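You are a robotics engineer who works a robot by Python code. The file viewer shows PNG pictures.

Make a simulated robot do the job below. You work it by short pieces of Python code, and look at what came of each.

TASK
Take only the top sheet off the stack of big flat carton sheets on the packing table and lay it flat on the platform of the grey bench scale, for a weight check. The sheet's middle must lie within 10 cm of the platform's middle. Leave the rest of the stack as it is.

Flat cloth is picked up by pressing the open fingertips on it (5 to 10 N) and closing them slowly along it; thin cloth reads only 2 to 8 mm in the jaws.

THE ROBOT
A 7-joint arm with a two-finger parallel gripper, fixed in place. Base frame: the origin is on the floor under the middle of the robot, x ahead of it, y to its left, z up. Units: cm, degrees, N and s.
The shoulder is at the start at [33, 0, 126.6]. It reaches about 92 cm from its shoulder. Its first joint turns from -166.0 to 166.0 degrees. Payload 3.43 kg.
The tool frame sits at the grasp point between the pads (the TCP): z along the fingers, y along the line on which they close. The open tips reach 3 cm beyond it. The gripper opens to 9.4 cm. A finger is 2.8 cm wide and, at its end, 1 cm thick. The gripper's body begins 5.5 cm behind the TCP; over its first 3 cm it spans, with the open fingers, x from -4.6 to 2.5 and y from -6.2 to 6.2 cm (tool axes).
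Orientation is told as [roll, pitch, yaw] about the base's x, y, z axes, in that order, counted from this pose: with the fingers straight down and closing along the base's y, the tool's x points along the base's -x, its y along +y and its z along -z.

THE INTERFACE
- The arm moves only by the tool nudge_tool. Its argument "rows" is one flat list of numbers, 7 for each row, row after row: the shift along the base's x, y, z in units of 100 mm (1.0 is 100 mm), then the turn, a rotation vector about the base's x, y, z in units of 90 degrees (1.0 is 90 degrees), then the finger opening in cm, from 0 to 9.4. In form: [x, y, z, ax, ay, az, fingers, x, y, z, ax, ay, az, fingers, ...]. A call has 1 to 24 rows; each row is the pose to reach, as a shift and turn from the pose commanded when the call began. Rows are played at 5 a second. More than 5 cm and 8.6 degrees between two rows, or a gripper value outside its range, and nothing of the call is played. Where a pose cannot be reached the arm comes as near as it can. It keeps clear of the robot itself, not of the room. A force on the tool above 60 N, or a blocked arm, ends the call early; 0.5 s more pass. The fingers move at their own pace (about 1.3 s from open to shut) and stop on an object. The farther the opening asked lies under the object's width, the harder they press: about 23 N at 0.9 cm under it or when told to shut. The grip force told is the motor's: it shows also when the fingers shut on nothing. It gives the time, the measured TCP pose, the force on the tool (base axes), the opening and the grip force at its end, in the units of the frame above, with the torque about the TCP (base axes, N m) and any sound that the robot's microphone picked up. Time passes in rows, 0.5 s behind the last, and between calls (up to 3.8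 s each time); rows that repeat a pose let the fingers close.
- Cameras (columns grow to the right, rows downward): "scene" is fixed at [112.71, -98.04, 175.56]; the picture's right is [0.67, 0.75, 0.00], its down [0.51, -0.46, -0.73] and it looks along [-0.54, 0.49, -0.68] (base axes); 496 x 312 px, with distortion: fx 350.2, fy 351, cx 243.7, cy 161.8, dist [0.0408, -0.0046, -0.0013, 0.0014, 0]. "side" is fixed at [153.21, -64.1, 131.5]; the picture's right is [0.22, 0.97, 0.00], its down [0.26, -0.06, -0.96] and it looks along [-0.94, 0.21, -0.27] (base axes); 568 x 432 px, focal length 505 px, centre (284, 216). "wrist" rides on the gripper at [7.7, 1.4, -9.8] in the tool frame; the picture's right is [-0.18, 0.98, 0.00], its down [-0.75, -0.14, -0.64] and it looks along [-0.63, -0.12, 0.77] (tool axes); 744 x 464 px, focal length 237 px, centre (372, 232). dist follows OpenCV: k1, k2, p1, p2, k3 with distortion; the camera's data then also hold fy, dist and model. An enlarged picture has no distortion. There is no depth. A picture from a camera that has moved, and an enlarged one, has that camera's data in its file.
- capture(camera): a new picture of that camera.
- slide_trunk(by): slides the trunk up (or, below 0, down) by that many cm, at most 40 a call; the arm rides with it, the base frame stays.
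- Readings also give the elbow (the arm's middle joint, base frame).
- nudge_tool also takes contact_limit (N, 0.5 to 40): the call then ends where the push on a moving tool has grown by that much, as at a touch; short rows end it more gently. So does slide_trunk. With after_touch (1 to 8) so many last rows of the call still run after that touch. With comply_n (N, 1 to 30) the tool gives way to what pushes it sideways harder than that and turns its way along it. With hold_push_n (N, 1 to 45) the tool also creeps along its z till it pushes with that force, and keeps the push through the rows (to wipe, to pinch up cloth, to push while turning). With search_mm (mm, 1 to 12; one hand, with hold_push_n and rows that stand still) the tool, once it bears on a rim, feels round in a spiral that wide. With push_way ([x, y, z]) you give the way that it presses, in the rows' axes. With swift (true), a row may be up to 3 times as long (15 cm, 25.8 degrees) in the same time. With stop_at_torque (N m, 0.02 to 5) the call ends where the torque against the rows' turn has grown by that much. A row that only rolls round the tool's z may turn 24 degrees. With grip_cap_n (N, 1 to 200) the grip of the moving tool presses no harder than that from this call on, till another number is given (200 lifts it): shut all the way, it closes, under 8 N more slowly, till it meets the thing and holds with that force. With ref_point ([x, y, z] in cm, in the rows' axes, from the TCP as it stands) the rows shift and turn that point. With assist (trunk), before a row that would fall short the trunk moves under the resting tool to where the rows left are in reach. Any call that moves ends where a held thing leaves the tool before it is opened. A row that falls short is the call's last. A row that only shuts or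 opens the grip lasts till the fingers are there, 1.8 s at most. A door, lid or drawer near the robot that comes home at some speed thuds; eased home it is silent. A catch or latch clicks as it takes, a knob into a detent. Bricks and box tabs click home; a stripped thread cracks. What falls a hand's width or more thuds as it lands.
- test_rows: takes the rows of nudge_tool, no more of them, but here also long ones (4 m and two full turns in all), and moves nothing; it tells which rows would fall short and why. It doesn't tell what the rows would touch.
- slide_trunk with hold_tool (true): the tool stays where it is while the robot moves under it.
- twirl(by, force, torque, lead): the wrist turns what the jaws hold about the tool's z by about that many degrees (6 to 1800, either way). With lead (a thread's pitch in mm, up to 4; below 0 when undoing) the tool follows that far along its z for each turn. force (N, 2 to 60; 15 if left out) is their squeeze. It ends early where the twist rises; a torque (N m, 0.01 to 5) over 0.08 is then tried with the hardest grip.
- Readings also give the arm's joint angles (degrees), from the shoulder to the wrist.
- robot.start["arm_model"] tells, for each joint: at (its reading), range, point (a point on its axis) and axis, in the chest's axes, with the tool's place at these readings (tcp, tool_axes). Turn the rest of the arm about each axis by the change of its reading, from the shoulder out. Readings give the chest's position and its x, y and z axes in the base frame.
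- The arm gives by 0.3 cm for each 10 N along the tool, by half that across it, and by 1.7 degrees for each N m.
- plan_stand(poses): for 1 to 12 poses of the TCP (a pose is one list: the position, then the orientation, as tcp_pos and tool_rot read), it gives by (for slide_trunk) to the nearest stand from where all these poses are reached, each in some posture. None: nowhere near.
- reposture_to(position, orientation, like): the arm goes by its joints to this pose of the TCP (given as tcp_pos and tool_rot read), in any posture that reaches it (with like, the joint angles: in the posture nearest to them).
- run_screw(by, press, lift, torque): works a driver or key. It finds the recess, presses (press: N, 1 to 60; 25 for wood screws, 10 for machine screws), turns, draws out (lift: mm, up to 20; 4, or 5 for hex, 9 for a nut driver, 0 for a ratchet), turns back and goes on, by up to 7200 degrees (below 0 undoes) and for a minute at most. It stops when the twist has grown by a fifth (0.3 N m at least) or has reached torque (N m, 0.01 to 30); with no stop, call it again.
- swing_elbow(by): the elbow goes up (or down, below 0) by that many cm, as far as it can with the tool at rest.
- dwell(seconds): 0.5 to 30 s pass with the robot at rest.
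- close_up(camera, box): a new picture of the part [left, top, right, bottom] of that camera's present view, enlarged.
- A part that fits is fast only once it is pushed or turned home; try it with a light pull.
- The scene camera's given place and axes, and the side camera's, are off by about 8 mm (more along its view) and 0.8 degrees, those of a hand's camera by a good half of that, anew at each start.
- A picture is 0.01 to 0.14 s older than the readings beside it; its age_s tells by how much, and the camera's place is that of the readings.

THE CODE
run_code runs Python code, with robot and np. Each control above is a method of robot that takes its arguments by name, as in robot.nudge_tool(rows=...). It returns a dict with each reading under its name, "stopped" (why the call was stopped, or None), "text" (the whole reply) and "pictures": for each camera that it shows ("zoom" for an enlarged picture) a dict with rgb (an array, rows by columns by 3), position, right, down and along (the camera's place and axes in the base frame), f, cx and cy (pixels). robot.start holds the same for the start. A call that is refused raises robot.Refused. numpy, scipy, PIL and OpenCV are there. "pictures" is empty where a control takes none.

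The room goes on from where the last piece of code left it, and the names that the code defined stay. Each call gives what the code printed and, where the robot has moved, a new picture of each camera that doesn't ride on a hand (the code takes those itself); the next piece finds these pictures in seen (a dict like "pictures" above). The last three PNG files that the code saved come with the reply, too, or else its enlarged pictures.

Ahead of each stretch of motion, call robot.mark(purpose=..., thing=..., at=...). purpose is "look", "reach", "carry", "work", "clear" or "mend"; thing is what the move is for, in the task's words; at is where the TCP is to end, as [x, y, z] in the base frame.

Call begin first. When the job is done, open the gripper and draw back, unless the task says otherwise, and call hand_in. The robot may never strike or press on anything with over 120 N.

Request:
begin()

```text
The code runs in /workdir/runs/start0.
t: 0.0
tcp_pos: [65.49, 0.7, 131.88]
tool_rot: [0.0, 0.0, 0.1]
contact_force: [0.4, 0.2, 0.0]
ft_torque: [-0.01, -0.01, 0.03]
finger_gap: 9.39
gripper_force: 0.1
joint angles: [55.5, 104.6, -57.9, 110.3, -63.2, 113.2, -115.3]
elbow: [55.62, -27.64, 137.93]
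trunk travel left (down, up): [-46.1, 14.9]
chest position: [33.04, 0.03, 126.47]
chest axes: [[1.0, 0.0, -0.0002], [0.0, 1.0, 0.0], [0.0002, 0.0, 1.0]]
at 0 s; pictures: scene, side
```

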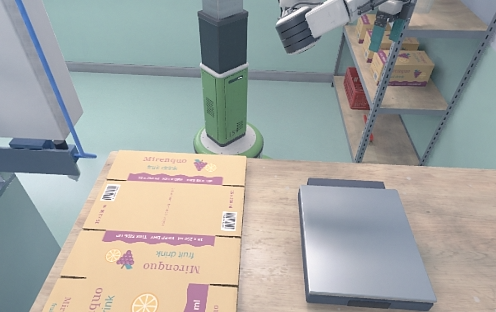

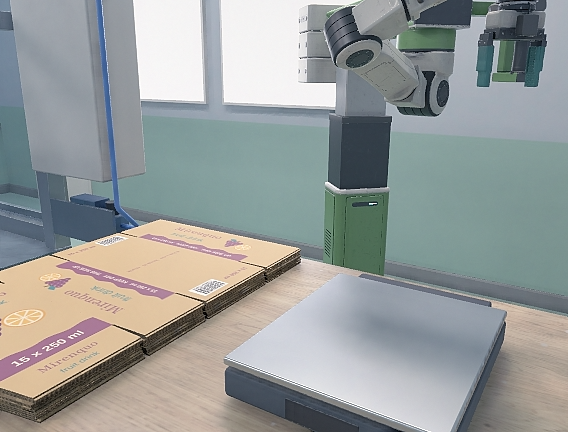

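```python
from PIL import Image
import cv2
print(robot.start.keys())
print(robot.start['arm_model'])
P0=robot.start['pictures']
for k,v in P0.items(): print(k,{a:b for a,b in v.items() if a!='rgb'})
def sv(p,name,s=1):
    im=Image.fromarray(p['rgb'] if isinstance(p,dict) else p)
    if s!=1: im=im.resize((int(im.width*s),int(im.height*s)),Image.BICUBIC)
    im.save(name)
w=robot.capture(camera='wrist')
W0=w['pictures']['wrist']
print({a:b for a,b in W0.items() if a!='rgb'})
sv(P0['scene'],'a.png',3); sv(P0['side'],'b.png',2.5); sv(W0,'c.png',2)
```

```text
dict_keys(['stopped', 'text', 't', 'tcp_pos', 'tool_rot', 'contact_force', 'ft_torque', 'finger_gap', 'gripper_force', 'joint angles', 'elbow', 'trunk travel left (down, up)', 'chest position', 'chest axes', 'pictures', 'arm_model'])
{'at': [55.51, 104.58, -57.89, 110.35, -63.17, 113.21, -115.32], 'range': [[-164.0, 164.0], [-66.0, 124.0], [-147.0, 147.0], [2.0, 147.0], [-164.0, 164.0], [-115.0, 115.0], [-172.0, 172.0]], 'point': [[-0.03, 0.0, 10.03], [-0.02, 0.0, 0.03], [6.08, -8.87, 2.83], [22.64, -27.38, 11.3], [29.52, -20.67, 17.02], [32.47, 0.68, 25.85], [32.47, 0.68, 18.85]], 'axis': [[0.0002, 0.0, -1.0], [-0.8242, -0.5662, -0.0001], [0.548, -0.7977, 0.2519], [-0.559, -0.1251, 0.8197], [0.393, 0.8305, 0.3948], [-0.9038, 0.4279, -0.0005], [0.0008, 0.0005, -1.0]], 'slides': [False, False, False, False, False, False, False], 'tcp': [32.48, 0.69, 5.35], 'tool_axes': [[-1.0, 0.0003, -0.0008], [0.0003, 1.0, 0.0005], [0.0008, 0.0005, -1.0]]}
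scene {'position': array([112.71, -98.04, 175.56]), 'right': array([0.667 , 0.7451, 0.    ]), 'down': array([ 0.5082, -0.455 , -0.7312]), 'along': array([-0.5448,  0.4877, -0.6821]), 'f': 350.2, 'cx': 243.7, 'cy': 161.8, 'fy': 351.0, 'dist': array([ 0.0408, -0.0046, -0.0013,  0.0014,  0.    ]), 'model': 'radial', 'age_s': 0.048}
wrist {'position': array([ 57.73,   2.16, 141.56]), 'right': array([ 0.1849,  0.9828, -0.    ]), 'down': array([ 0.7534, -0.1417,  0.6421]), 'along': array([ 0.631 , -0.1187, -0.7666]), 'f': 237.0, 'cx': 372.0, 'cy': 232.0, 'age_s': 0.05}
side {'position': array([153.21, -64.1 , 131.5 ]), 'right': array([0.2221, 0.975 , 0.    ]), 'down': array([ 0.262 , -0.0597, -0.9632]), 'along': array([-0.9392,  0.2139, -0.2687]), 'f': 504.6, 'cx': 284.0, 'cy': 216.0, 'age_s': 0.04}
{'position': array([ 57.73,   2.16, 141.56]), 'right': array([ 0.1849,  0.9828, -0.    ]), 'down': array([ 0.7534, -0.1417,  0.6421]), 'along': array([ 0.631 , -0.1187, -0.7666]), 'f': 237.0, 'cx': 372.0, 'cy': 232.0, 'age_s': 0.05}
at 0 s; pictures: a.png, b.png, c.png
```

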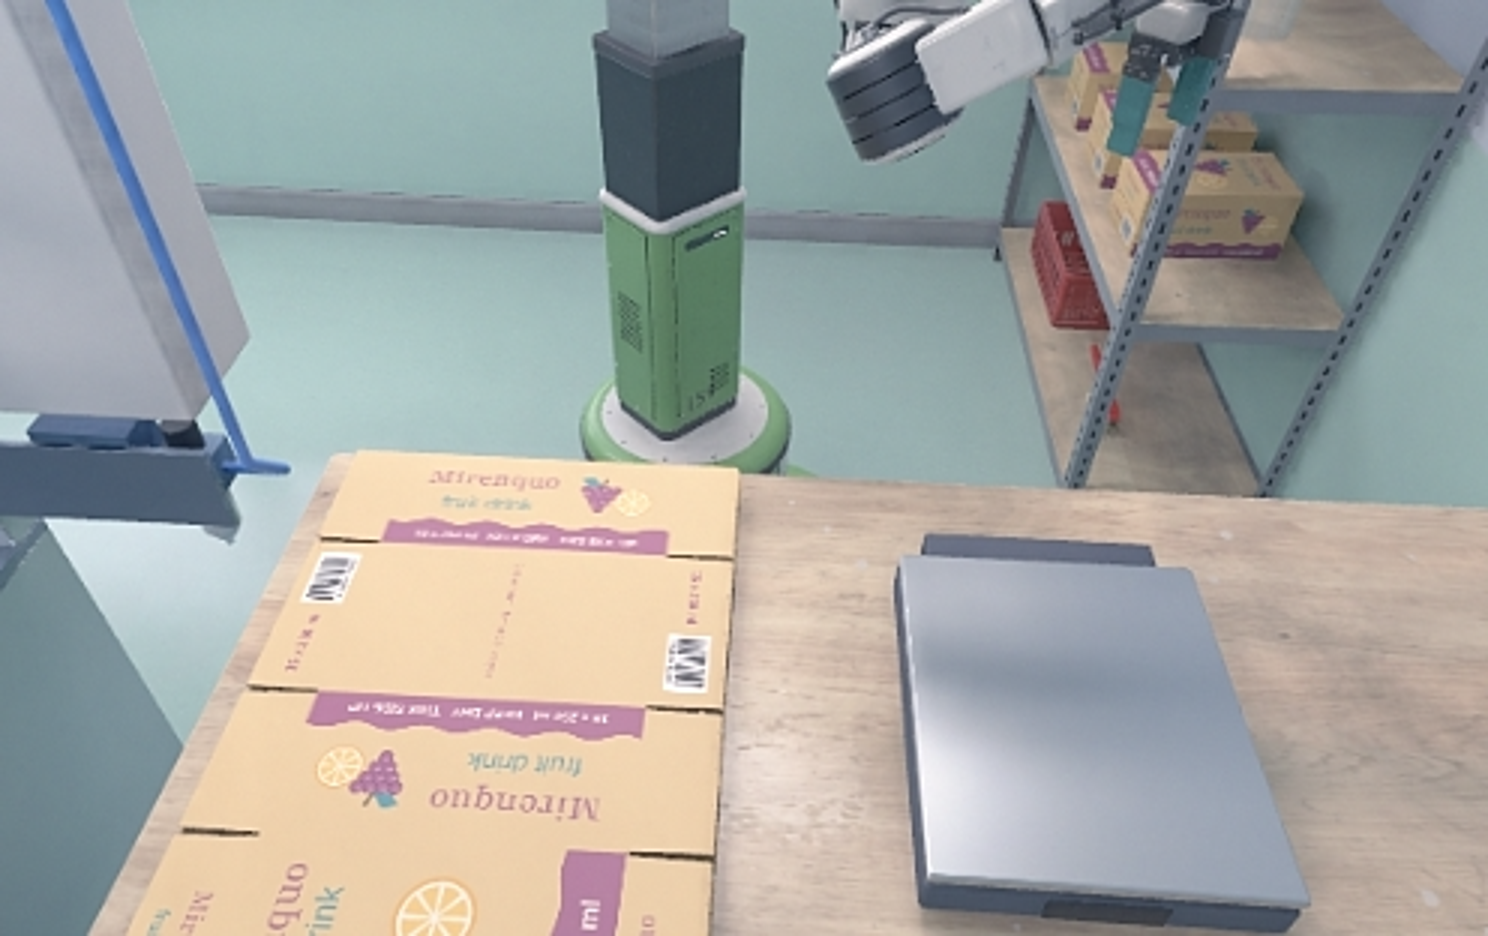

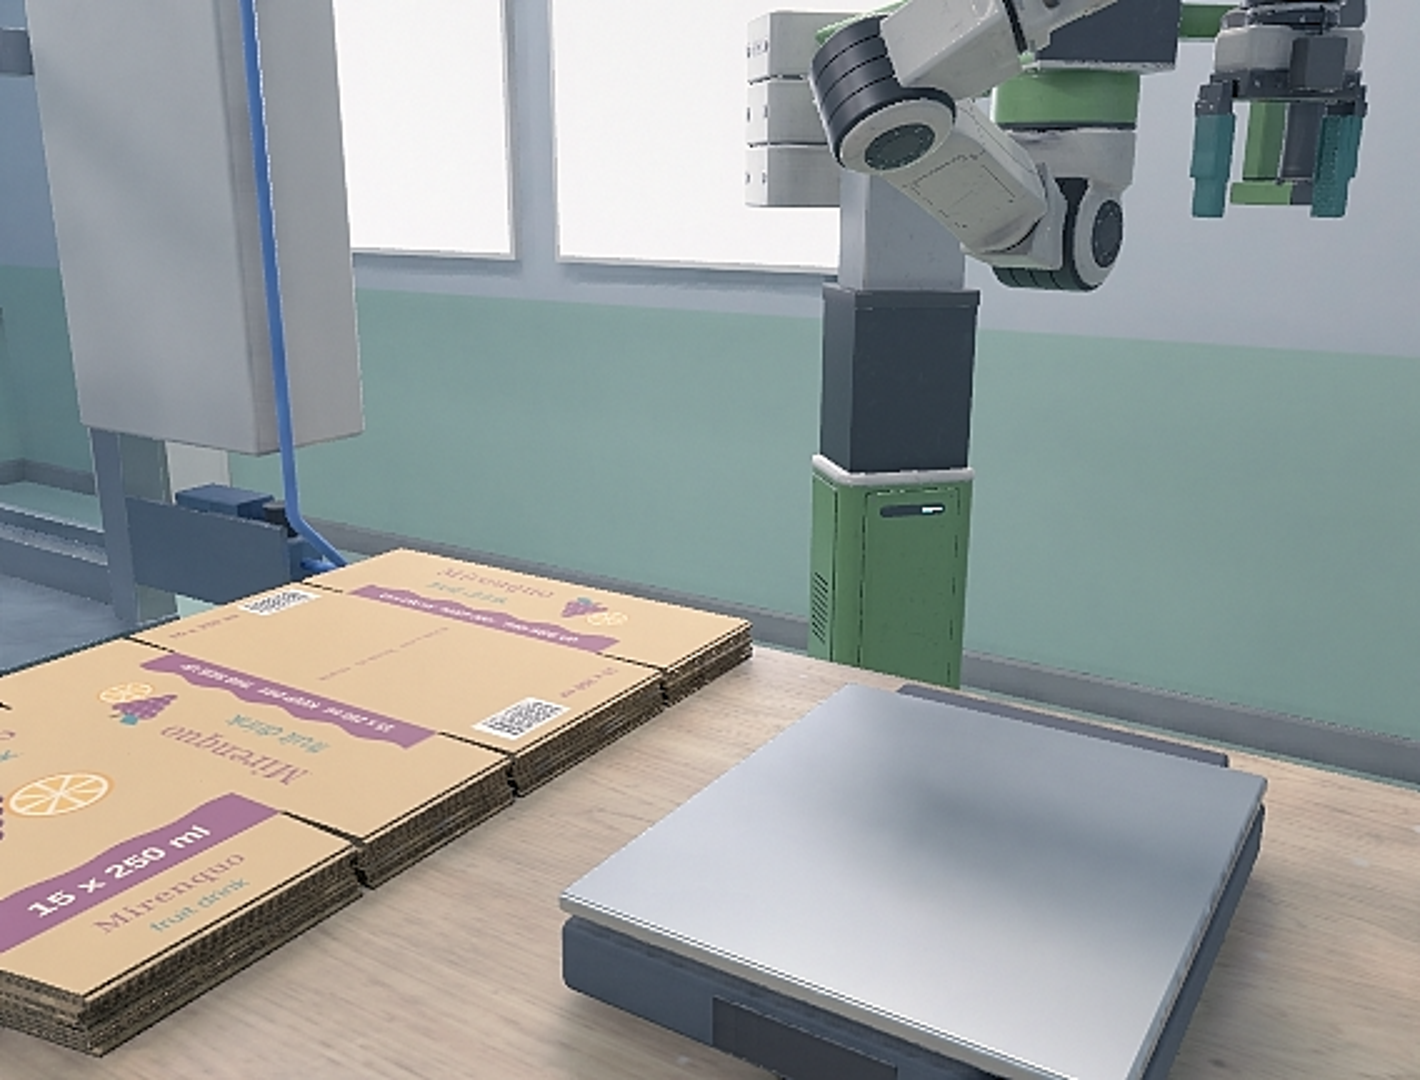

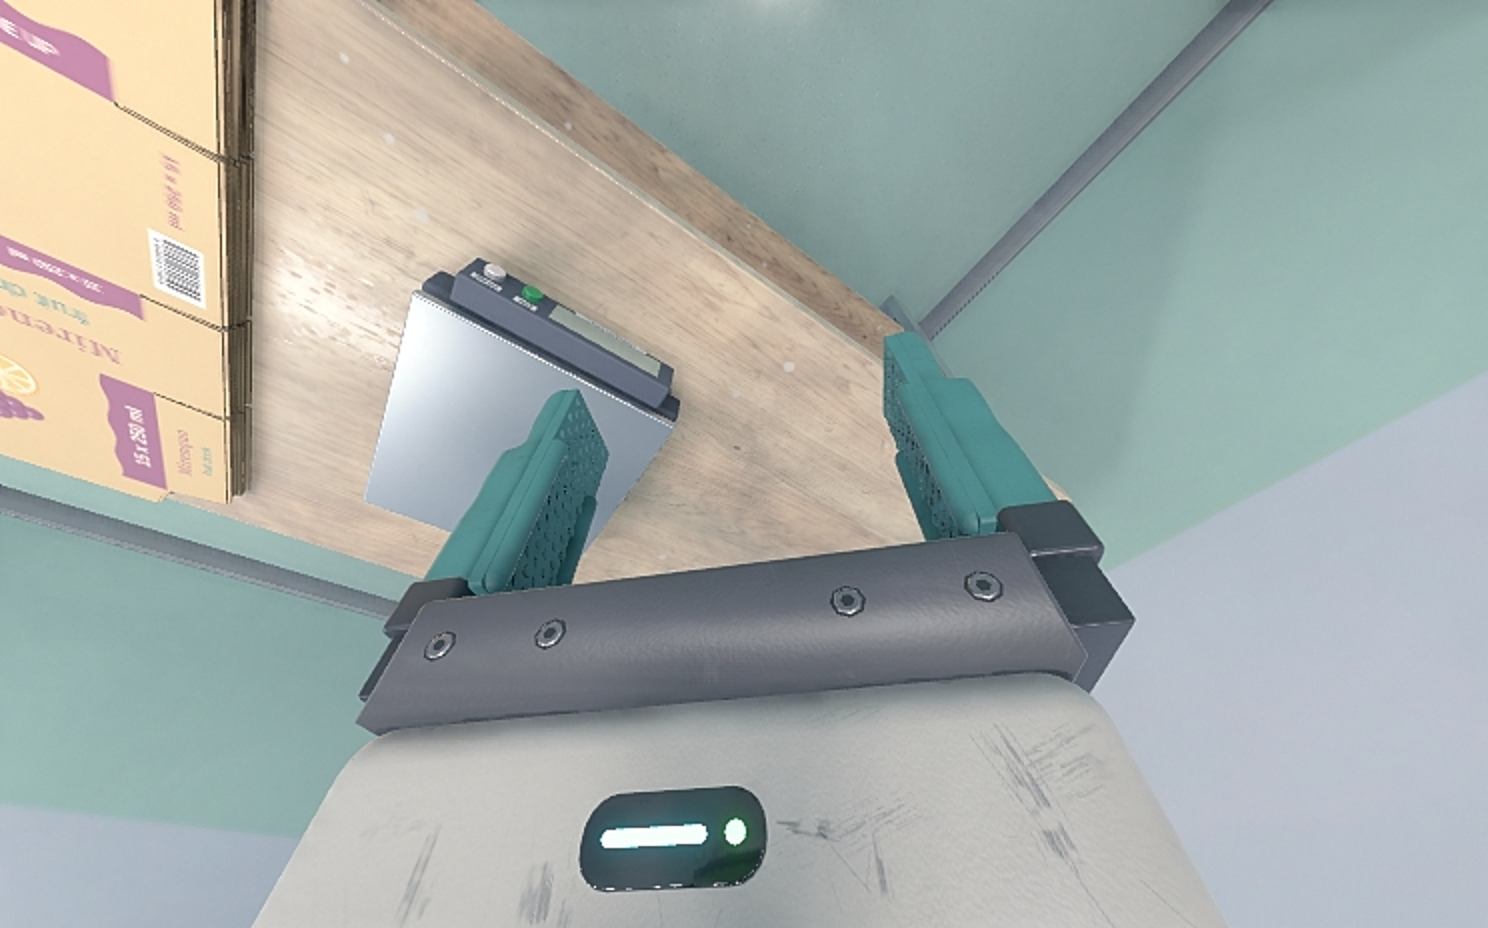

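```python
def ray(p,u,v):
    if 'dist' in p and p.get('dist') is not None:
        K=np.array([[p['f'],0,p['cx']],[0,p.get('fy',p['f']),p['cy']],[0,0,1.]])
        x,y=cv2.undistortPoints(np.array([[[u,v]]],float),K,np.array(p['dist'],float))[0,0]
    else:
        x=(u-p['cx'])/p['f']; y=(v-p['cy'])/p.get('fy',p['f'])
    d=np.array(p['along'])+x*np.array(p['right'])+y*np.array(p['down'])
    return np.array(p['position'],float),d/np.linalg.norm(d)
def tri(*obs):
    A=np.zeros((3,3));b=np.zeros(3);R=[ray(*o) for o in obs]
    for o,d in R:
        M=np.eye(3)-np.outer(d,d);A+=M;b+=M@o
    X=np.linalg.solve(A,b)
    return X.round(2),[round(float(np.linalg.norm(np.cross(X-o,d))),2) for o,d in R]
def onz(p,u,v,z):
    o,d=ray(p,u,v);return (o+d*(z-o[2])/d[2]).round(2)
def proj(p,X):
    X=np.array(X,float)-p['position']
    c=np.array([X@p['right'],X@p['down'],X@p['along']])
    if 'dist' in p:
        K=np.array([[p['f'],0,p['cx']],[0,p.get('fy',p['f']),p['cy']],[0,0,1.]])
        return cv2.projectPoints(c[None],np.zeros(3),np.zeros(3),K,np.array(p['dist'],float))[0][0,0]
    return np.array([p['cx']+p['f']*c[0]/c[2],p['cy']+p['f']*c[1]/c[2]])
S,D=P0['scene'],P0['side']
print('stack near-right',tri((S,738/3,468/3),(D,750/2.5,621/2.5)))
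print('stack near-left',tri((S,357/3,451/3),(D,402/2.5,548/2.5)))
print('slot1',tri((S,735/3,558/3),(D,660/2.5,671/2.5),(W0,219/2,159/2)))
print('slot2',tri((S,724/3,711/3),(D,509/2.5,758/2.5),(W0,222/2,330/2)))
print('slot3',tri((S,715/3,857/3),(D,355/2.5,842/2.5),(W0,224/2,418/2)))
print('scale c1',tri((S,902/3,557/3),(D,846/2.5,684/2.5),(W0,414/2,292/2)))
print('scale c2',tri((S,1189/3,568/3),(D,1267/2.5,777/2.5),(W0,675/2,427/2)))
print('scale c3',tri((S,926/3,875/3),(D,561/2.5,895/2.5),(W0,365/2,500/2)))
z1=robot.close_up(camera='side',box=[0,300,170,432])['pictures']['zoom']
z2=robot.close_up(camera='side',box=[220,215,340,305])['pictures']['zoom']
z3=robot.close_up(camera='wrist',box=[0,0,250,270])['pictures']['zoom']
print(z1['rgb'].shape)
```

```text
stack near-right (array([ 44.24, -35.53,  92.06]), [0.15, 0.15])
stack near-left (array([ 11.54, -67.73,  92.16]), [0.15, 0.15])
slot1 (array([ 54.92, -45.63,  91.81]), [0.18, 0.5, 0.62])
slot2 (array([ 68.81, -59.49,  91.7 ]), [0.15, 0.34, 0.46])
slot3 (array([ 79.08, -69.77,  91.67]), [0.03, 0.44, 0.44])
scale c1 (array([ 68.22, -33.8 ,  94.62]), [0.27, 0.55, 0.62])
scale c2 (array([ 88.87, -12.56,  94.58]), [0.48, 0.34, 0.37])
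scale c3 (array([ 92.87, -58.54,  94.49]), [0.51, 0.41, 0.65])
(432, 568, 3)
at 0 s; pictures: 003_zoom.png, 004_zoom.png, 005_zoom.png
```

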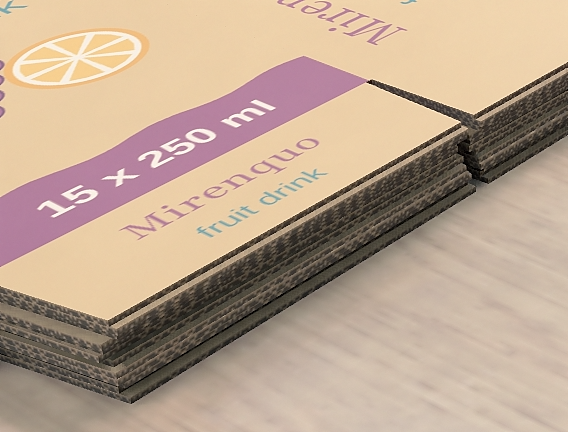

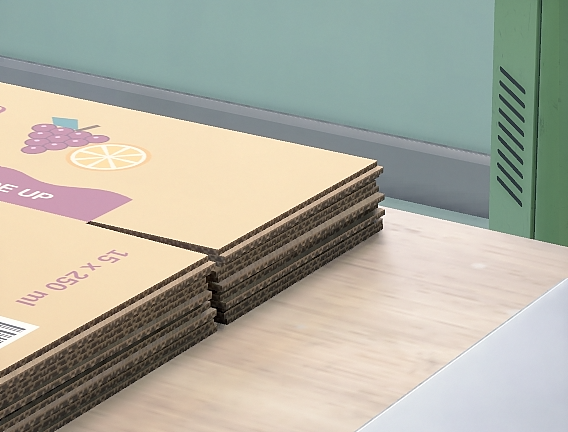

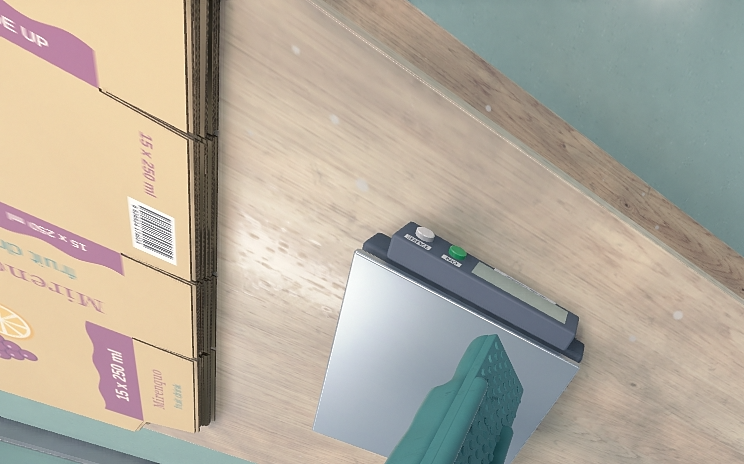

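```python
U=np.array([1,-1,0])/2**.5; V=np.array([1,1,0])/2**.5; Z=np.array([0,0,1.])
def uv(X): X=np.array(X); return np.array([X@U,X@V,X[2]]).round(2)
def xyz(u,v,z): return u*U+v*V+z*Z
print('far right top',uv(onz(z1,108,321,91.8)))
for z in (87.5,88,88.5): print('far right bottom',uv(onz(z1,133,404,z)), 'near right bottom',uv(onz(z2,383,229,z)))
print('near right top',uv(onz(z2,377,159,92)))
for z in (87.5,88,88.5):
    print(z,'table edge scene',uv(onz(S,745/3,476/3,z)),uv(onz(S,1480/3,507/3,z)),uv(onz(S,333/3,453/3,z)),uv(onz(S,92/3,934/3,z)))
    print('  side',uv(onz(z2,400,210,z)),uv(onz(z2,560,245,z)),uv(onz(D,1415/2.5,785/2.5,z)))
    print('  wrist',uv(onz(z3,320,3,z)),uv(onz(z3,740,299,z)))
print('far edge wrist',uv(onz(z3,198,432,91.8)),uv(onz(z3,146,423,91.8)),uv(onz(z3,136,431,91.8)),uv(onz(z3,0,392,91.8)))
print('machine',uv(tri((S,195/3,420/3),(D,258/2.5,453/2.5))[0]),uv(tri((S,248/3,335/3),(D,364/2.5,432/2.5))[0]))
print('display',uv(tri((S,925/3,535/3),(D,906/2.5,684/2.5))[0]),uv(tri((S,1150/3,545/3),(D,1228/2.5,755/2.5))[0]))
z4=robot.close_up(camera='scene',box=[90,130,270,215])['pictures']['zoom']
z5=robot.close_up(camera='side',box=[0,365,90,432])['pictures']['zoom']
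z6=robot.close_up(camera='wrist',box=[195,115,355,225])['pictures']['zoom']
```

```text
far right top [123.48   6.17  91.8 ]
far right bottom [122.88   5.93  87.5 ] near right bottom [53.83  5.08 87.5 ]
far right bottom [123.23   6.57  88.  ] near right bottom [54.96  5.75 88.  ]
far right bottom [123.57   7.23  88.5 ] near right bottom [56.1   6.41 88.5 ]
near right top [55.73  5.81 92.  ]
87.5 table edge scene [52.97  6.8  87.5 ] [53.73 93.36 87.5 ] [ 51.6  -45.45  87.5 ] [112.37 -45.04  87.5 ]
  side [50.95  4.43 87.5 ] [51.02 13.8  87.5 ] [50.49 61.84 87.5 ]
  wrist [53.2  14.93 87.5 ] [53.09 69.3  87.5 ]
88 table edge scene [53.52  6.81 88.  ] [54.27 92.89 88.  ] [ 52.16 -45.13  88.  ] [112.59 -44.73  88.  ]
  side [52.11  5.11 88.  ] [52.18 14.37 88.  ] [51.66 61.86 88.  ]
  wrist [53.08 15.19 88.  ] [52.97 69.05 88.  ]
88.5 table edge scene [54.07  6.83 88.5 ] [54.81 92.42 88.5 ] [ 52.71 -44.82  88.5 ] [112.79 -44.41  88.5 ]
  side [53.28  5.76 88.5 ] [53.35 14.93 88.5 ] [52.83 61.88 88.5 ]
  wrist [52.94 15.44 88.5 ] [52.84 68.8  88.5 ]
far edge wrist [122.42   7.73  91.8 ] [124.77   0.56  91.8 ] [128.1  -1.   91.8] [129.26 -17.88  91.8 ]
machine [ 64.8  -51.66 103.41] [ 48.71 -52.4  103.11]
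display [68.3  27.06 94.2 ] [68.48 50.76 94.21]
at 0 s; pictures: 006_zoom.png, 007_zoom.png, 008_zoom.png
```

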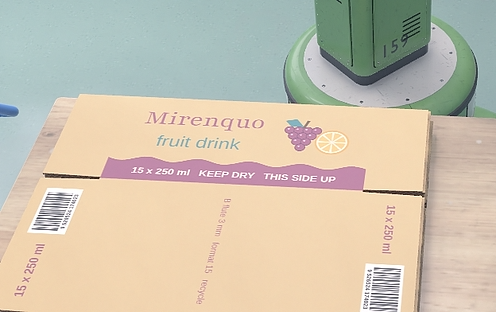

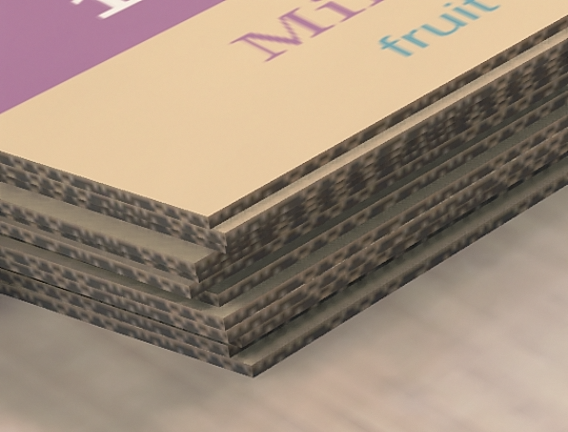

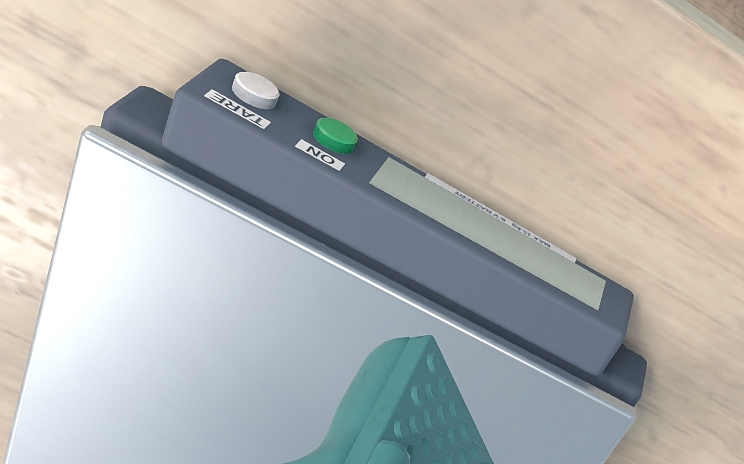

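```python
from scipy.spatial.transform import Rotation as Rot, Slerp
R0=np.diag([-1.,1,-1])
def Rof(rpy): return Rot.from_euler('xyz',rpy,degrees=True).as_matrix()@R0
def rpyof(R): return Rot.from_matrix(R@R0.T).as_euler('xyz',degrees=True)
def Rtool(pitch,side=-1):
    # pitch: degrees below horizontal, fingers along +U ; side: camera on side*V
    a=np.radians(pitch); z=np.cos(a)*U-np.sin(a)*Z; x=side*V; y=np.cross(z,x)
    return np.column_stack([x,y,z])
cur=dict(p=np.array(robot.start['tcp_pos'],float),R=Rof(robot.start['tool_rot']),g=9.4)
def row(p,R,g,base=None):
    b=base or cur
    return list((np.array(p)-b['p'])/10)+list(Rot.from_matrix(R@b['R'].T).as_rotvec(degrees=True)/90)+[g]
for side in (-1,1):
    wps=[(xyz(62,-16.8,98),Rtool(60,side),0),(xyz(55,-16.8,94.6),Rtool(60,side),0),(xyz(44,-16.8,96),Rtool(20,side),3),(xyz(44,-16.8,91.8),Rtool(0,side),3),(xyz(51.5,-16.8,91.8),Rtool(0,side),3),(xyz(52,-16.8,102),Rtool(-8,side),0),(xyz(55,10,102),Rtool(-8,side),0),(xyz(57,39,102),Rtool(-8,side),0),(xyz(57,39,95),Rtool(0,side),0),(xyz(47,39,95),Rtool(0,side),3)]
    rows=sum([row(*w) for w in wps],[])
    r=robot.test_rows(rows=[float(x) for x in rows]); print(side,r['text'])
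    print(robot.plan_stand(poses=[[float(x) for x in list(w[0])+list(rpyof(w[1]))] for w in wps])['text'])
```

```text
-1 would fall short: row 1, 2, 3, 4, 5, 6, 7, 8, 9, 10 (row 1: joint 6, 7 at its end (1 is at the shoulder); short by 43.6 cm and 32.0 degrees; another posture of the arm reaches the last pose; with assist the robot looks for a place from which the rows are in reach)
by: 0.0
1 would fall short: row 4, 5, 6, 7, 8, 9, 10 (row 4: joint 7 at its end (1 is at the shoulder); short by 1.9 cm and 11.0 degrees; another posture of the arm reaches the last pose; with assist the robot looks for a place from which the rows are in reach)
by: 0.0
at 0 s; pictures: scene, side
```

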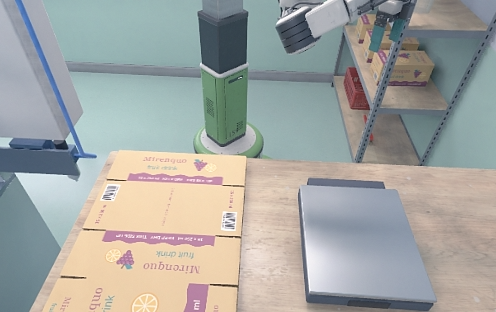

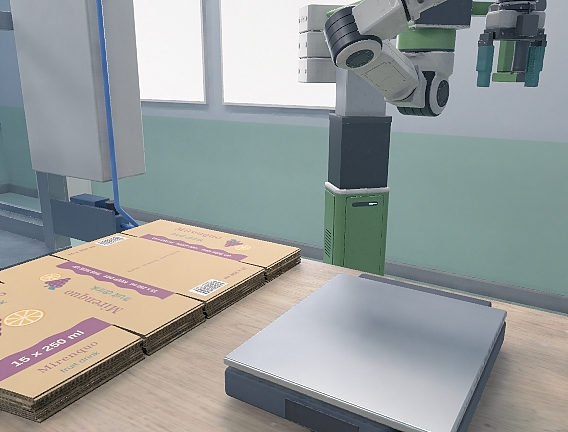

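```python
from scipy.optimize import least_squares
AM=robot.start['arm_model']
q0=np.array(AM['at']); RG=np.array(AM['range']); PT=np.array(AM['point']); AX=np.array(AM['axis']); AX/=np.linalg.norm(AX,axis=1)[:,None]
CH=np.array(robot.start['chest position'])
def rotm(a,t):
    K=np.array([[0,-a[2],a[1]],[a[2],0,-a[0]],[-a[1],a[0],0]]); return np.eye(3)+np.sin(t)*K+(1-np.cos(t))*K@K
def fk(q,dz=0,full=False):
    R=np.eye(3);t=np.zeros(3);pts=[];axs=[]
    for i in range(7):
        pts.append(R@PT[i]+t+CH+dz*Z);axs.append(R@AX[i])
        Ri=rotm(AX[i],np.radians(q[i]-q0[i])); t=t+R@(PT[i]-Ri@PT[i]); R=R@Ri
    p=R@np.array(AM['tcp'])+t+CH+dz*Z; Rt=R@np.array(AM['tool_axes']).T
    return (p,Rt,np.array(pts),np.array(axs)) if full else (p,Rt)
def ik(p,R,qs,dz=0,it=100):
    q=np.array(qs,float)
    for k in range(it):
        pp,RR,pts,axs=fk(q,dz,True)
        e=np.r_[(p-pp)/30,Rot.from_matrix(R@RR.T).as_rotvec()]
        if np.linalg.norm(e)<1e-4: break
        J=np.vstack([np.cross(axs,pp-pts).T/30,axs.T])
        dq=J.T@np.linalg.solve(J@J.T+1e-3*np.eye(6),e)
        dq*=min(1,0.3/np.abs(dq).max())
        q=np.clip(q+np.degrees(dq),RG[:,0],RG[:,1])
    return q,np.linalg.norm(e)
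np.set_printoptions(suppress=True,precision=2,linewidth=200)
rng=np.random.default_rng(0)
for side in (-1,1):
  for nm,p,R in [('drag',xyz(60,-16.8,95),Rtool(60,side)),('grip',xyz(50,-16.8,91.8),Rtool(0,side)),('place',xyz(57,39,95),Rtool(0,side))]:
    sols=[]
    for k in range(80):
        q,e=ik(p,R,rng.uniform(RG[:,0],RG[:,1]))
        if e<1e-3 and all(np.abs(q-s).max()>25 for s in sols): sols.append(q)
    print(side,nm)
    for q in sorted(sols,key=lambda q:q[0]): print('   ',q.round(0),'elbow',uv(fk(q,0,True)[2][3]).round(0))
```

```text
-1 drag
    [-130.  -66.  -82.  110.  143.  104.  -23.] elbow [ 57.  17. 111.]
    [-117.  -37. -136.  103.    1. -115. -149.] elbow [46. 13. 98.]
    [ -59.  -27.  147.  110.   36. -105. -115.] elbow [30.  5. 95.]
    [ -39.  -38.  131.   94. -130.   92.   57.] elbow [24. -2. 99.]
    [ -37.  -37.  116.  112.   48.  -94. -103.] elbow [23. -1. 98.]
    [ -29.  -66.   93.   91. -105.   64.   72.] elbow [ 17. -10. 112.]
    [-26. -66.  85. 114.  63. -65. -85.] elbow [ 16. -10. 111.]
    [ 52.  72.  88.  95. -43. -98. 172.] elbow [ 58.  15. 115.]
    [  52.   55.   71.   98.  -24. -109. -172.] elbow [ 54.  16. 106.]
    [ 54.  48.  82. 107. 161. 113.  -5.] elbow [ 50.  15. 102.]
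    [ 63. 105. 132. 113. 117.  67. -51.] elbow [ 57.   9. 134.]
    [  64.   36.   42.  103.    2. -115. -147.] elbow [45. 13. 98.]
    [ 69. 108. 132.  91. -79. -60. 151.] elbow [ 55.   6. 136.]
    [  87.   27.   29.  100. -164.  112.   28.] elbow [37.  9. 95.]
    [ 100.   25.   -6.  108.   26. -110. -124.] elbow [35.  8. 95.]
    [ 133.   31.  -48.  111.   41. -101. -109.] elbow [27.  2. 96.]
    [ 140.  102. -131.   92.  -58.   21.   63.] elbow [ 23. -14. 132.]
    [ 142.   40.  -52.   93. -129.   91.   58.] elbow [ 23.  -2. 100.]
    [148.  44. -74. 112.  52. -87. -97.] elbow [ 21.  -3. 100.]
    [ 151.   62.  -83.   91. -108.   68.   70.] elbow [ 18.  -9. 109.]
-1 grip
    [-118.  -34.  -77.   85. -129.  115.  -13.] elbow [41. 14. 95.]
    [-114.  -15. -104.   83. -105.   96.   -3.] elbow [32. 16. 91.]
    [ -85.   -5. -147.  107.   85.  -84. -159.] elbow [26. 17. 90.]
    [ -83.   -7. -147.   82.  -94.   85.   -2.] elbow [26. 16. 90.]
    [-25.  -7. 147.  82. -86.  77.  -2.] elbow [23. 15. 90.]
    [ -21.   -5.  145.  107.   88.  -79. -159.] elbow [23. 17. 90.]
    [ -3. -66.  48. 101.  34.  33. -74.] elbow [  4.  -3. 109.]
    [  1. -59.  72.  98. 164. -31. 159.] elbow [  3.  -1. 106.]
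    [  9. -18.  97.  83. -70.  63.  -5.] elbow [16. 13. 91.]
    [  10.  -10.  108.  107.   93.  -71. -159.] elbow [19. 16. 90.]
    [  57.   24.   88.  106.   70. -106. -164.] elbow [37. 17. 93.]
    [  61.   27.   95.   84. -119.  108.   -8.] elbow [38. 15. 93.]
    [  77.    6.   53.  107.   83.  -87. -160.] elbow [27. 18. 90.]
    [ 94.   7.  36.  82. -94.  86.  -2.] elbow [27. 16. 90.]
    [ 105.    4.   22.  107.   86.  -83. -159.] elbow [25. 17. 90.]
    [ 129.    4.   -4.  107.   87.  -81. -159.] elbow [24. 17. 90.]
    [135.   6.  -9.  82. -89.  80.  -2.] elbow [24. 16. 90.]
    [ 152.   86. -147.   83. -114.  -60.  104.] elbow [ 14. -12. 121.]
    [ 164.   80. -143.  106.   65.   46.  -95.] elbow [  8.  -9. 117.]
    [164.   8. -44.  82. -84.  76.  -2.] elbow [22. 15. 90.]
-1 place
    [ -98.  -54.   33.  119.  -55. -112.   19.] elbow [ 47.   8. 102.]
    [ -97.   51.  129.  127.   -9.    0. -118.] elbow [  4.  42. 101.]
    [ -96.   52.  130.  133.   21.   -6. -148.] elbow [  3.  43. 102.]
    [-87. -49.  44. 139. 120. 104. 172.] elbow [ 43.   6. 100.]
    [-87.  56. 136. 118. -66.  18. -62.] elbow [  6.  47. 104.]
    [-76.  67. 139. 139.  66. -35. 164.] elbow [  9.  53. 109.]
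    [-63.  72. 147. 117. -90.  48. -51.] elbow [ 15.  57. 112.]
    [-62. -34.  29. 117. -75. -81.   3.] elbow [30.  7. 94.]
    [-55.  80. 147. 139.  69. -60. 152.] elbow [ 19.  59. 117.]
    [-34. -27.  17. 117. -82. -64.  -1.] elbow [22. 10. 92.]
    [-27. -29.  18. 139. 111.  62. 155.] elbow [20.  9. 92.]
    [  8. -28.  -4. 139. 112.  44. 148.] elbow [12. 15. 92.]
    [  48.  -33.  -27.  118. -110.  -21.    6.] elbow [ 6. 26. 93.]
    [ 59. -39. -25. 136. 142.  10. 112.] elbow [ 4. 30. 96.]
    [  64.  -40.  -26.  124. -156.   -3.   49.] elbow [ 4. 32. 96.]
    [  86.  -54.  -48.  136.   38.  -10. -164.] elbow [  4.  44. 103.]
    [ 91. -55. -45. 119. -60.  15. -67.] elbow [  5.  46. 103.]
    [  93.   49. -136.  139.  120.  104.  172.] elbow [ 43.   6. 100.]
    [  97.   44. -146.  118.  -66.  -98.   10.] elbow [39.  6. 98.]
    [101. -65. -42. 139.  64. -31. 166.] elbow [  7.  52. 108.]
1 drag
    [-130.  -66.  -82.  110.  143.  104.  157.] elbow [ 57.  17. 111.]
    [-128.  -66.  -98.   96.  -36. -103.   -2.] elbow [ 57.  16. 112.]
    [-118.  -37. -134.  103.   -0. -115.   30.] elbow [46. 14. 99.]
    [-43. -33. 126. 111.  44. -98.  73.] elbow [26.  1. 96.]
    [ -29.  -66.   93.   91. -105.   64. -108.] elbow [ 17. -10. 112.]
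    [-26. -66.  85. 114.  63. -65.  95.] elbow [ 16. -10. 111.]
    [ 53.  50.  85. 107. 158. 112. 172.] elbow [ 51.  16. 103.]
    [ 55.  86. 102.  93. -56. -86. -18.] elbow [ 59.  13. 123.]
    [  60.   39.   49.  102.   -3. -115.   28.] elbow [47. 14. 99.]
    [ 74. 115. 147. 114. 113.  52. 122.] elbow [ 53.   5. 139.]
    [ 77. 115. 147.  91. -88. -49. -31.] elbow [ 52.   3. 139.]
    [  87.   27.   29.  100. -164.  112. -152.] elbow [37.  9. 95.]
    [ 102.   25.  -10.  109.   28. -110.   57.] elbow [34.  8. 95.]
    [ 107.   27.    2.   97. -153.  108. -142.] elbow [33.  6. 95.]
    [ 130.   30.  -45.  111.   40. -102.   70.] elbow [28.  3. 96.]
    [ 131.   32.  -33.   95. -138.   99. -130.] elbow [27.  1. 97.]
    [ 140.  106. -132.  114.   66.  -17.  123.] elbow [ 23. -13. 134.]
    [ 151.   67.  -88.   91. -104.   63. -108.] elbow [ 17. -10. 112.]
1 grip
    [-118.  -34.  -77.   85. -129.  115.  167.] elbow [41. 14. 95.]
    [-15.  -5. 138. 107.  89. -78.  21.] elbow [22. 17. 90.]
    [ -3. -66.  48. 101.  34.  33. 106.] elbow [  4.  -3. 109.]
    [  1. -59.  72.  98. 164. -31. -21.] elbow [  3.  -1. 106.]
    [  9. -45.  79. 104. 131. -37.   3.] elbow [  5.   5. 100.]
    [ 14. -14. 101. 107.  96. -67.  21.] elbow [17. 15. 91.]
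    [  58.   33.   94.  105.   62. -115.   12.] elbow [42. 15. 95.]
    [ 73.   7.  57. 107.  83. -87.  20.] elbow [28. 18. 90.]
    [129.   4.  -4. 107.  87. -81.  21.] elbow [24. 17. 90.]
    [ 159.   82. -138.   85. -125.  -52.  -71.] elbow [ 11. -11. 119.]
    [ 160.   84. -147.  106.   71.   51.   82.] elbow [ 10. -11. 119.]
1 place
    [-98. -56.  45. 138. 125. 115.  -2.] elbow [ 48.   8. 104.]
    [-97.  51. 130. 132.  12.  -4.  41.] elbow [  3.  43. 101.]
    [-91.  53. 133. 119. -53.  11. 107.] elbow [  5.  45. 102.]
    [-84.  61. 136. 139.  60. -24.  -8.] elbow [  6.  49. 106.]
    [ -78.  -41.   34.  118.  -68.  -94. -172.] elbow [37.  6. 97.]
    [-63.  72. 147. 117. -90.  48. 129.] elbow [ 15.  57. 112.]
    [-60. -36.  36. 139. 114.  82. -17.] elbow [31.  5. 95.]
    [-55.  80. 147. 139.  69. -60. -28.] elbow [ 19.  59. 117.]
    [-29. -29.  19. 139. 111.  63. -24.] elbow [20.  9. 92.]
    [ 49. -36. -24. 138. 125.  19. -51.] elbow [ 5. 26. 94.]
    [  50.  -33.  -27.  118. -112.  -19. -172.] elbow [ 6. 27. 94.]
    [ 63. -40. -25. 132. 164.   5. -90.] elbow [ 3. 32. 96.]
    [  64.  -40.  -25.  126. -164.   -2. -122.] elbow [ 4. 32. 96.]
    [ 83. -51. -51. 131.   9.  -3.  44.] elbow [  3.  42. 101.]
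    [ 83. -51. -50. 125. -20.   2.  73.] elbow [  4.  43. 101.]
    [ 95. -58. -43. 118. -70.  21. 121.] elbow [  6.  48. 105.]
    [  97.   47. -137.  139.  119.  101.  -10.] elbow [41.  5. 99.]
    [ 102.   41. -147.  118.  -68.  -94. -172.] elbow [37.  6. 97.]
    [103. -66. -41. 139.  65. -33. -15.] elbow [  8.  52. 109.]
    [ 125.   35. -147.  139.  113.   78.  -19.] elbow [28.  6. 94.]
at 0 s; pictures: none, as the robot has not moved
```

```python
def T(wps,base=None):
    rows=sum([row(*w,base=base) for w in wps],[])
    r=robot.test_rows(rows=[float(x) for x in rows]); return r
qd,e=ik(xyz(62,-16.8,99),Rtool(60,-1),[130,32,-33,95,-138,99,50]); print(qd,e)
pre=[]
for s in np.linspace(0,1,9)[1:]:
    p,R,pts,_=fk(q0+(qd-q0)*s,0,True); pre.append((p,R,0)); print(uv(p),uv(R[:,2]),uv(pts[3]))
side=-1
wps=[(xyz(55,-16.8,94.6),Rtool(60,side),0),(xyz(44,-16.8,96),Rtool(20,side),3),(xyz(44,-16.8,91.8),Rtool(0,side),3),(xyz(51.5,-16.8,91.8),Rtool(0,side),3),(xyz(52,-16.8,100),Rtool(-6,side),0),(xyz(57,10,100),Rtool(-6,side),0),(xyz(57,39,100),Rtool(-6,side),0),(xyz(57,39,95),Rtool(0,side),0),(xyz(49,39,95),Rtool(0,side),3)]
r=T(pre+wps); print(r)
```

```text
[ 127.64   37.23  -31.38   94.15 -136.91  101.41   54.97] 3.680242587496365e-05
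[ 53.22  44.52 130.21] [ 0.01  0.16 -0.99] [ 58.89  14.   132.64]
[ 60.51  39.99 128.32] [ 0.08  0.29 -0.95] [ 57.37   8.18 127.38]
[ 66.96  33.12 125.9 ] [ 0.19  0.37 -0.91] [ 54.29   3.07 122.09]
[ 71.75  24.1  122.68] [ 0.31  0.38 -0.87] [ 49.94  -0.92 116.88]
[ 74.06  13.52 118.45] [ 0.43  0.33 -0.84] [ 44.7   -3.45 111.86]
[ 73.28   2.34 113.08] [ 0.51  0.23 -0.83] [ 39.04  -4.35 107.12]
[ 69.17  -8.21 106.55] [ 0.53  0.11 -0.84] [ 33.46  -3.55 102.77]
[ 62.  -16.8  99. ] [ 0.5  -0.   -0.87] [28.47 -1.17 98.9 ]
{'stopped': None, 'text': 'would fall short: row 5 (row 5: joint 7 at its end (1 is at the shoulder); short by 6.6 cm and 182.0 degrees; another posture of the arm reaches the last pose; with assist the robot looks for a place from which the rows are in reach)', 'would fall short': 'row 5 (row 5: joint 7 at its end (1 is at the shoulder); short by 6.6 cm and 182.0 degrees; another posture of the arm reaches the last pose; with assist the robot looks for a place from which the rows are in reach)', 'pictures': {}}
at 0 s; pictures: scene, side
```

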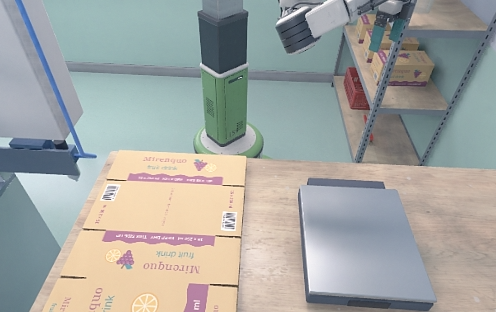

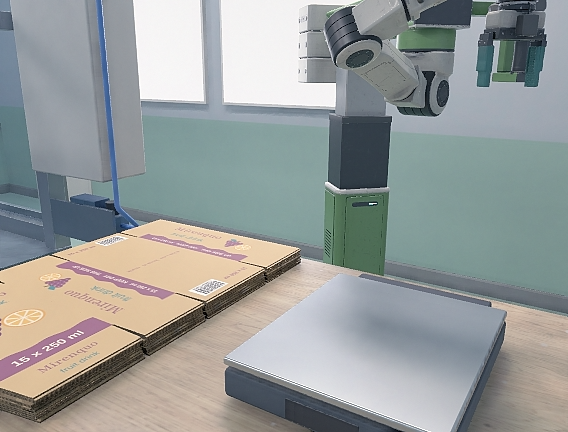

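```python
def rows_unw(wps,base=None):
    out=[];prev=np.zeros(3)
    for w in wps:
        r=row(*w,base=base); a=np.array(r[3:6]); n=np.linalg.norm(a)
        if n>1e-6:
            b=a*(n-4)/n
            if np.linalg.norm(b-prev)<np.linalg.norm(a-prev): a=b
        prev=a; out+=r[:3]+list(a)+[r[6]]
    return [float(x) for x in out]
try: print(robot.test_rows(rows=rows_unw(pre+wps))['text'])
except Exception as ex: print(ex)
def interp(a,b,n):
    sl=Slerp([0,1],Rot.from_matrix([a[1],b[1]]))
    return [(a[0]+(b[0]-a[0])*s,sl(s).as_matrix(),a[2]+(b[2]-a[2])*s) for s in np.linspace(0,1,n+1)[1:]]
def sim(q,wps,dz=0,n=8,every=4):
    a=(*fk(q,dz),0)
    for w in wps:
        for i,(p,R,g) in enumerate(interp(a,w,n)):
            q,e=ik(p,R,q,dz)
            if (i+1)%every==0: print(uv(p),q.round(0),round(e,3),'elbow',uv(fk(q,dz,True)[2][3]).round(0))
        a=w
    return q
sim(qd,wps)
```

```text
every row is in reach
[ 58.5 -16.8  96.8] [ 133.   33.  -32.   97. -137.  102.   51.] 0.0 elbow [26.  1. 97.]
[ 55.  -16.8  94.6] [ 138.   28.  -32.  100. -138.  103.   46.] 0.0 elbow [24.  3. 95.]
[ 49.5 -16.8  95.3] [ 147.   17.  -26.  103. -124.   96.   32.] 0.0 elbow [22.  9. 92.]
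[ 44.  -16.8  96. ] [ 153.   10.  -20.   99. -106.   94.   18.] 0.0 elbow [21. 14. 91.]
[ 44.  -16.8  93.9] [153.   7. -19.  92. -98.  90.   8.] 0.0 elbow [22. 15. 90.]
[ 44.  -16.8  91.8] [152.   6. -19.  83. -88.  88.  -1.] 0.0 elbow [22. 16. 90.]
[ 47.75 -16.8   91.8 ] [148.   6. -21.  83. -88.  82.  -2.] 0.0 elbow [23. 16. 90.]
[ 51.5 -16.8  91.8] [145.   7. -23.  82. -87.  76.  -2.] 0.0 elbow [23. 15. 90.]
[ 51.75 -16.8   95.9 ] [144.   8. -24.  86. -85.  75.   3.] 0.0 elbow [24. 15. 90.]
[ 52.  -16.8 100. ] [143.   9. -24.  91. -83.  74.   7.] 0.0 elbow [24. 14. 90.]
[ 54.5  -3.4 100. ] [143. -12. -25. 111. -92.  73.   9.] 0.0 elbow [25. 27. 89.]
[ 57.  10. 100.] [138. -33. -26. 123. -98.  71.   0.] 0.0 elbow [26. 41. 94.]
[ 57.   24.5 100. ] [129. -59. -26. 128. -99.  66. -21.] 0.0 elbow [ 22.  53. 104.]
[ 57.  39. 100.] [104. -66. -42. 121. -80.  35. -53.] 0.0 elbow [  9.  53. 109.]
[57.  39.  97.5] [105. -65. -40. 119. -81.  34. -53.] 0.0 elbow [  9.  53. 108.]
[57. 39. 95.] [105. -64. -39. 117. -81.  33. -52.] 0.0 elbow [  9.  52. 108.]
[53. 39. 95.] [ 96. -66. -37. 120. -71.  30. -60.] 0.0 elbow [  5.  50. 109.]
[49. 39. 95.] [ 83. -66. -38. 124. -49.  22. -79.] 0.004 elbow [ -1.  45. 109.]
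at 0 s; pictures: scene, side
```

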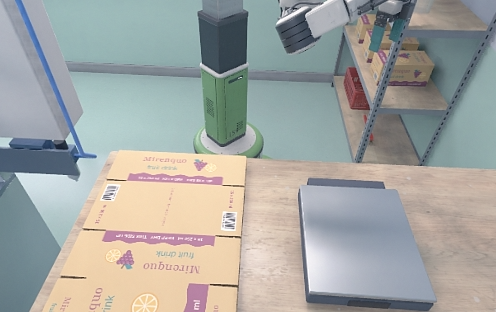

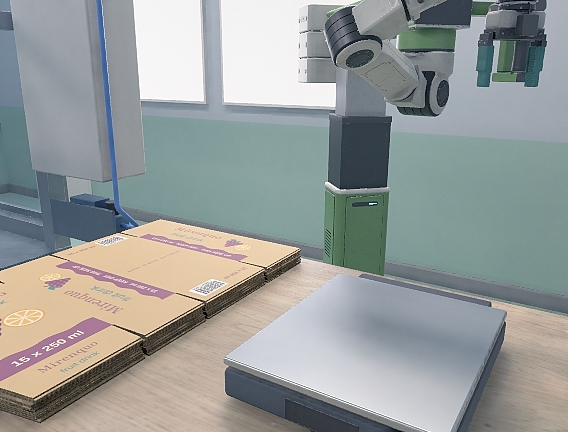

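```python
print('rack foot',uv(onz(S,999/3,260/3,0)))
for z in (10,15): print('rack low shelf',uv(onz(S,1062/3,485/3,z)),uv(onz(S,1262/3,490/3,z)))
a=robot.close_up(camera='side',box=[455,10,565,95])['pictures']['zoom']
b=robot.close_up(camera='wrist',box=[190,150,560,310])['pictures']['zoom']
c=robot.close_up(camera='scene',box=[340,0,440,62])['pictures']['zoom']
```

```text
rack foot [-147.36   78.6     0.  ]
rack low shelf [-32.47  76.52  10.  ] [-33.21 121.08  10.  ]
rack low shelf [-26.99  74.52  15.  ] [-27.7  117.74  15.  ]
at 0 s; pictures: 018_zoom.png, 019_zoom.png, 020_zoom.png
```

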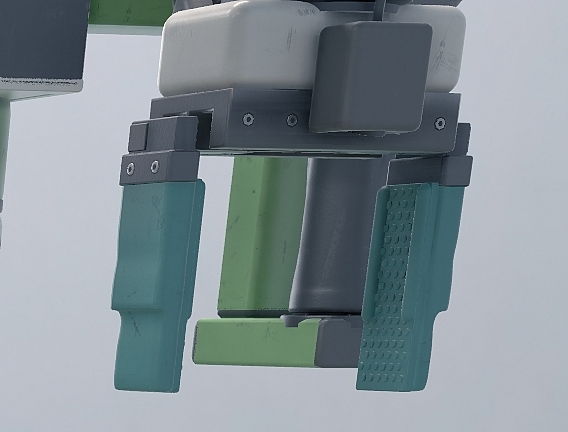

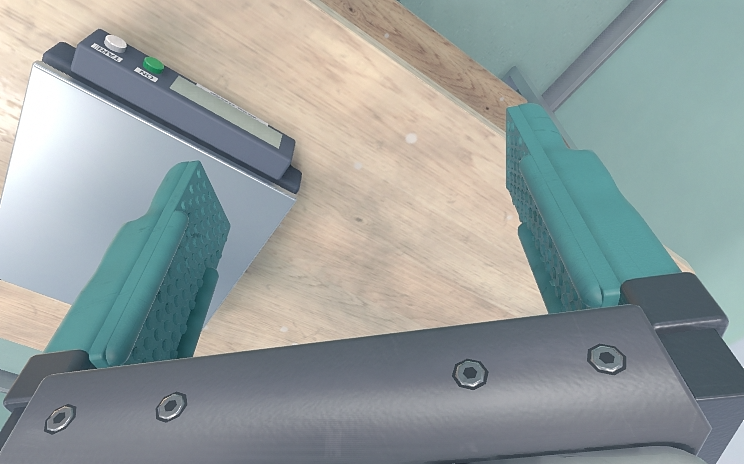

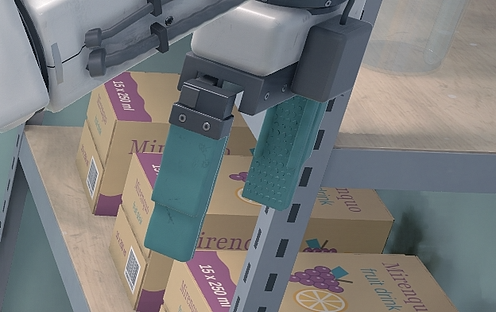

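```python
def show(r):
    print({k:v for k,v in r.items() if k not in('text','pictures','chest axes')})
    print('uv tcp',uv(r['tcp_pos']),'F uv',uv(r['contact_force']),'T uv',uv(r['ft_torque']),'elbow',uv(r['elbow']))
def L(x): return [float(a) for a in x]
VC=-16.8
p=xyz(68,VC,101.5);R=Rtool(60)
qd,e=ik(p,R,qd);print(qd,e)
robot.mark(purpose='reach',thing='top carton sheet',at=L(xyz(68,VC,96)))
r=robot.reposture_to(position=L(p),orientation=L(rpyof(R)),like=L(qd)); show(r)
cur=dict(p=p,R=R,g=9.4)
W1=robot.capture(camera='wrist')['pictures']['wrist']; sv(W1,'c.png',2)
```

```text
[ 119.81   44.31  -30.57   86.3  -136.92   98.54   59.37] 6.14336525357109e-07
{'stopped': None, 't': 4.7, 'tcp_pos': [36.17, -59.99, 101.43], 'tool_rot': [-30.0, 0.1, 45.2], 'contact_force': [0.4, -0.6, 0.5], 'ft_torque': [0.0, 0.02, 0.0], 'finger_gap': 9.39, 'gripper_force': 0.1, 'joint angles': [120.1, 44.3, -31.0, 86.3, -136.7, 98.2, 59.2], 'elbow': [20.7, -25.11, 102.07], 'trunk travel left (down, up)': [-46.1, 14.9], 'chest position': [33.03, 0.02, 126.47]}
uv tcp [ 68.   -16.84 101.43] F uv [ 0.71 -0.14  0.5 ] T uv [-0.01  0.01  0.  ] elbow [ 32.39  -3.12 102.07]
at 5 s; pictures: scene, side, c.png
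```

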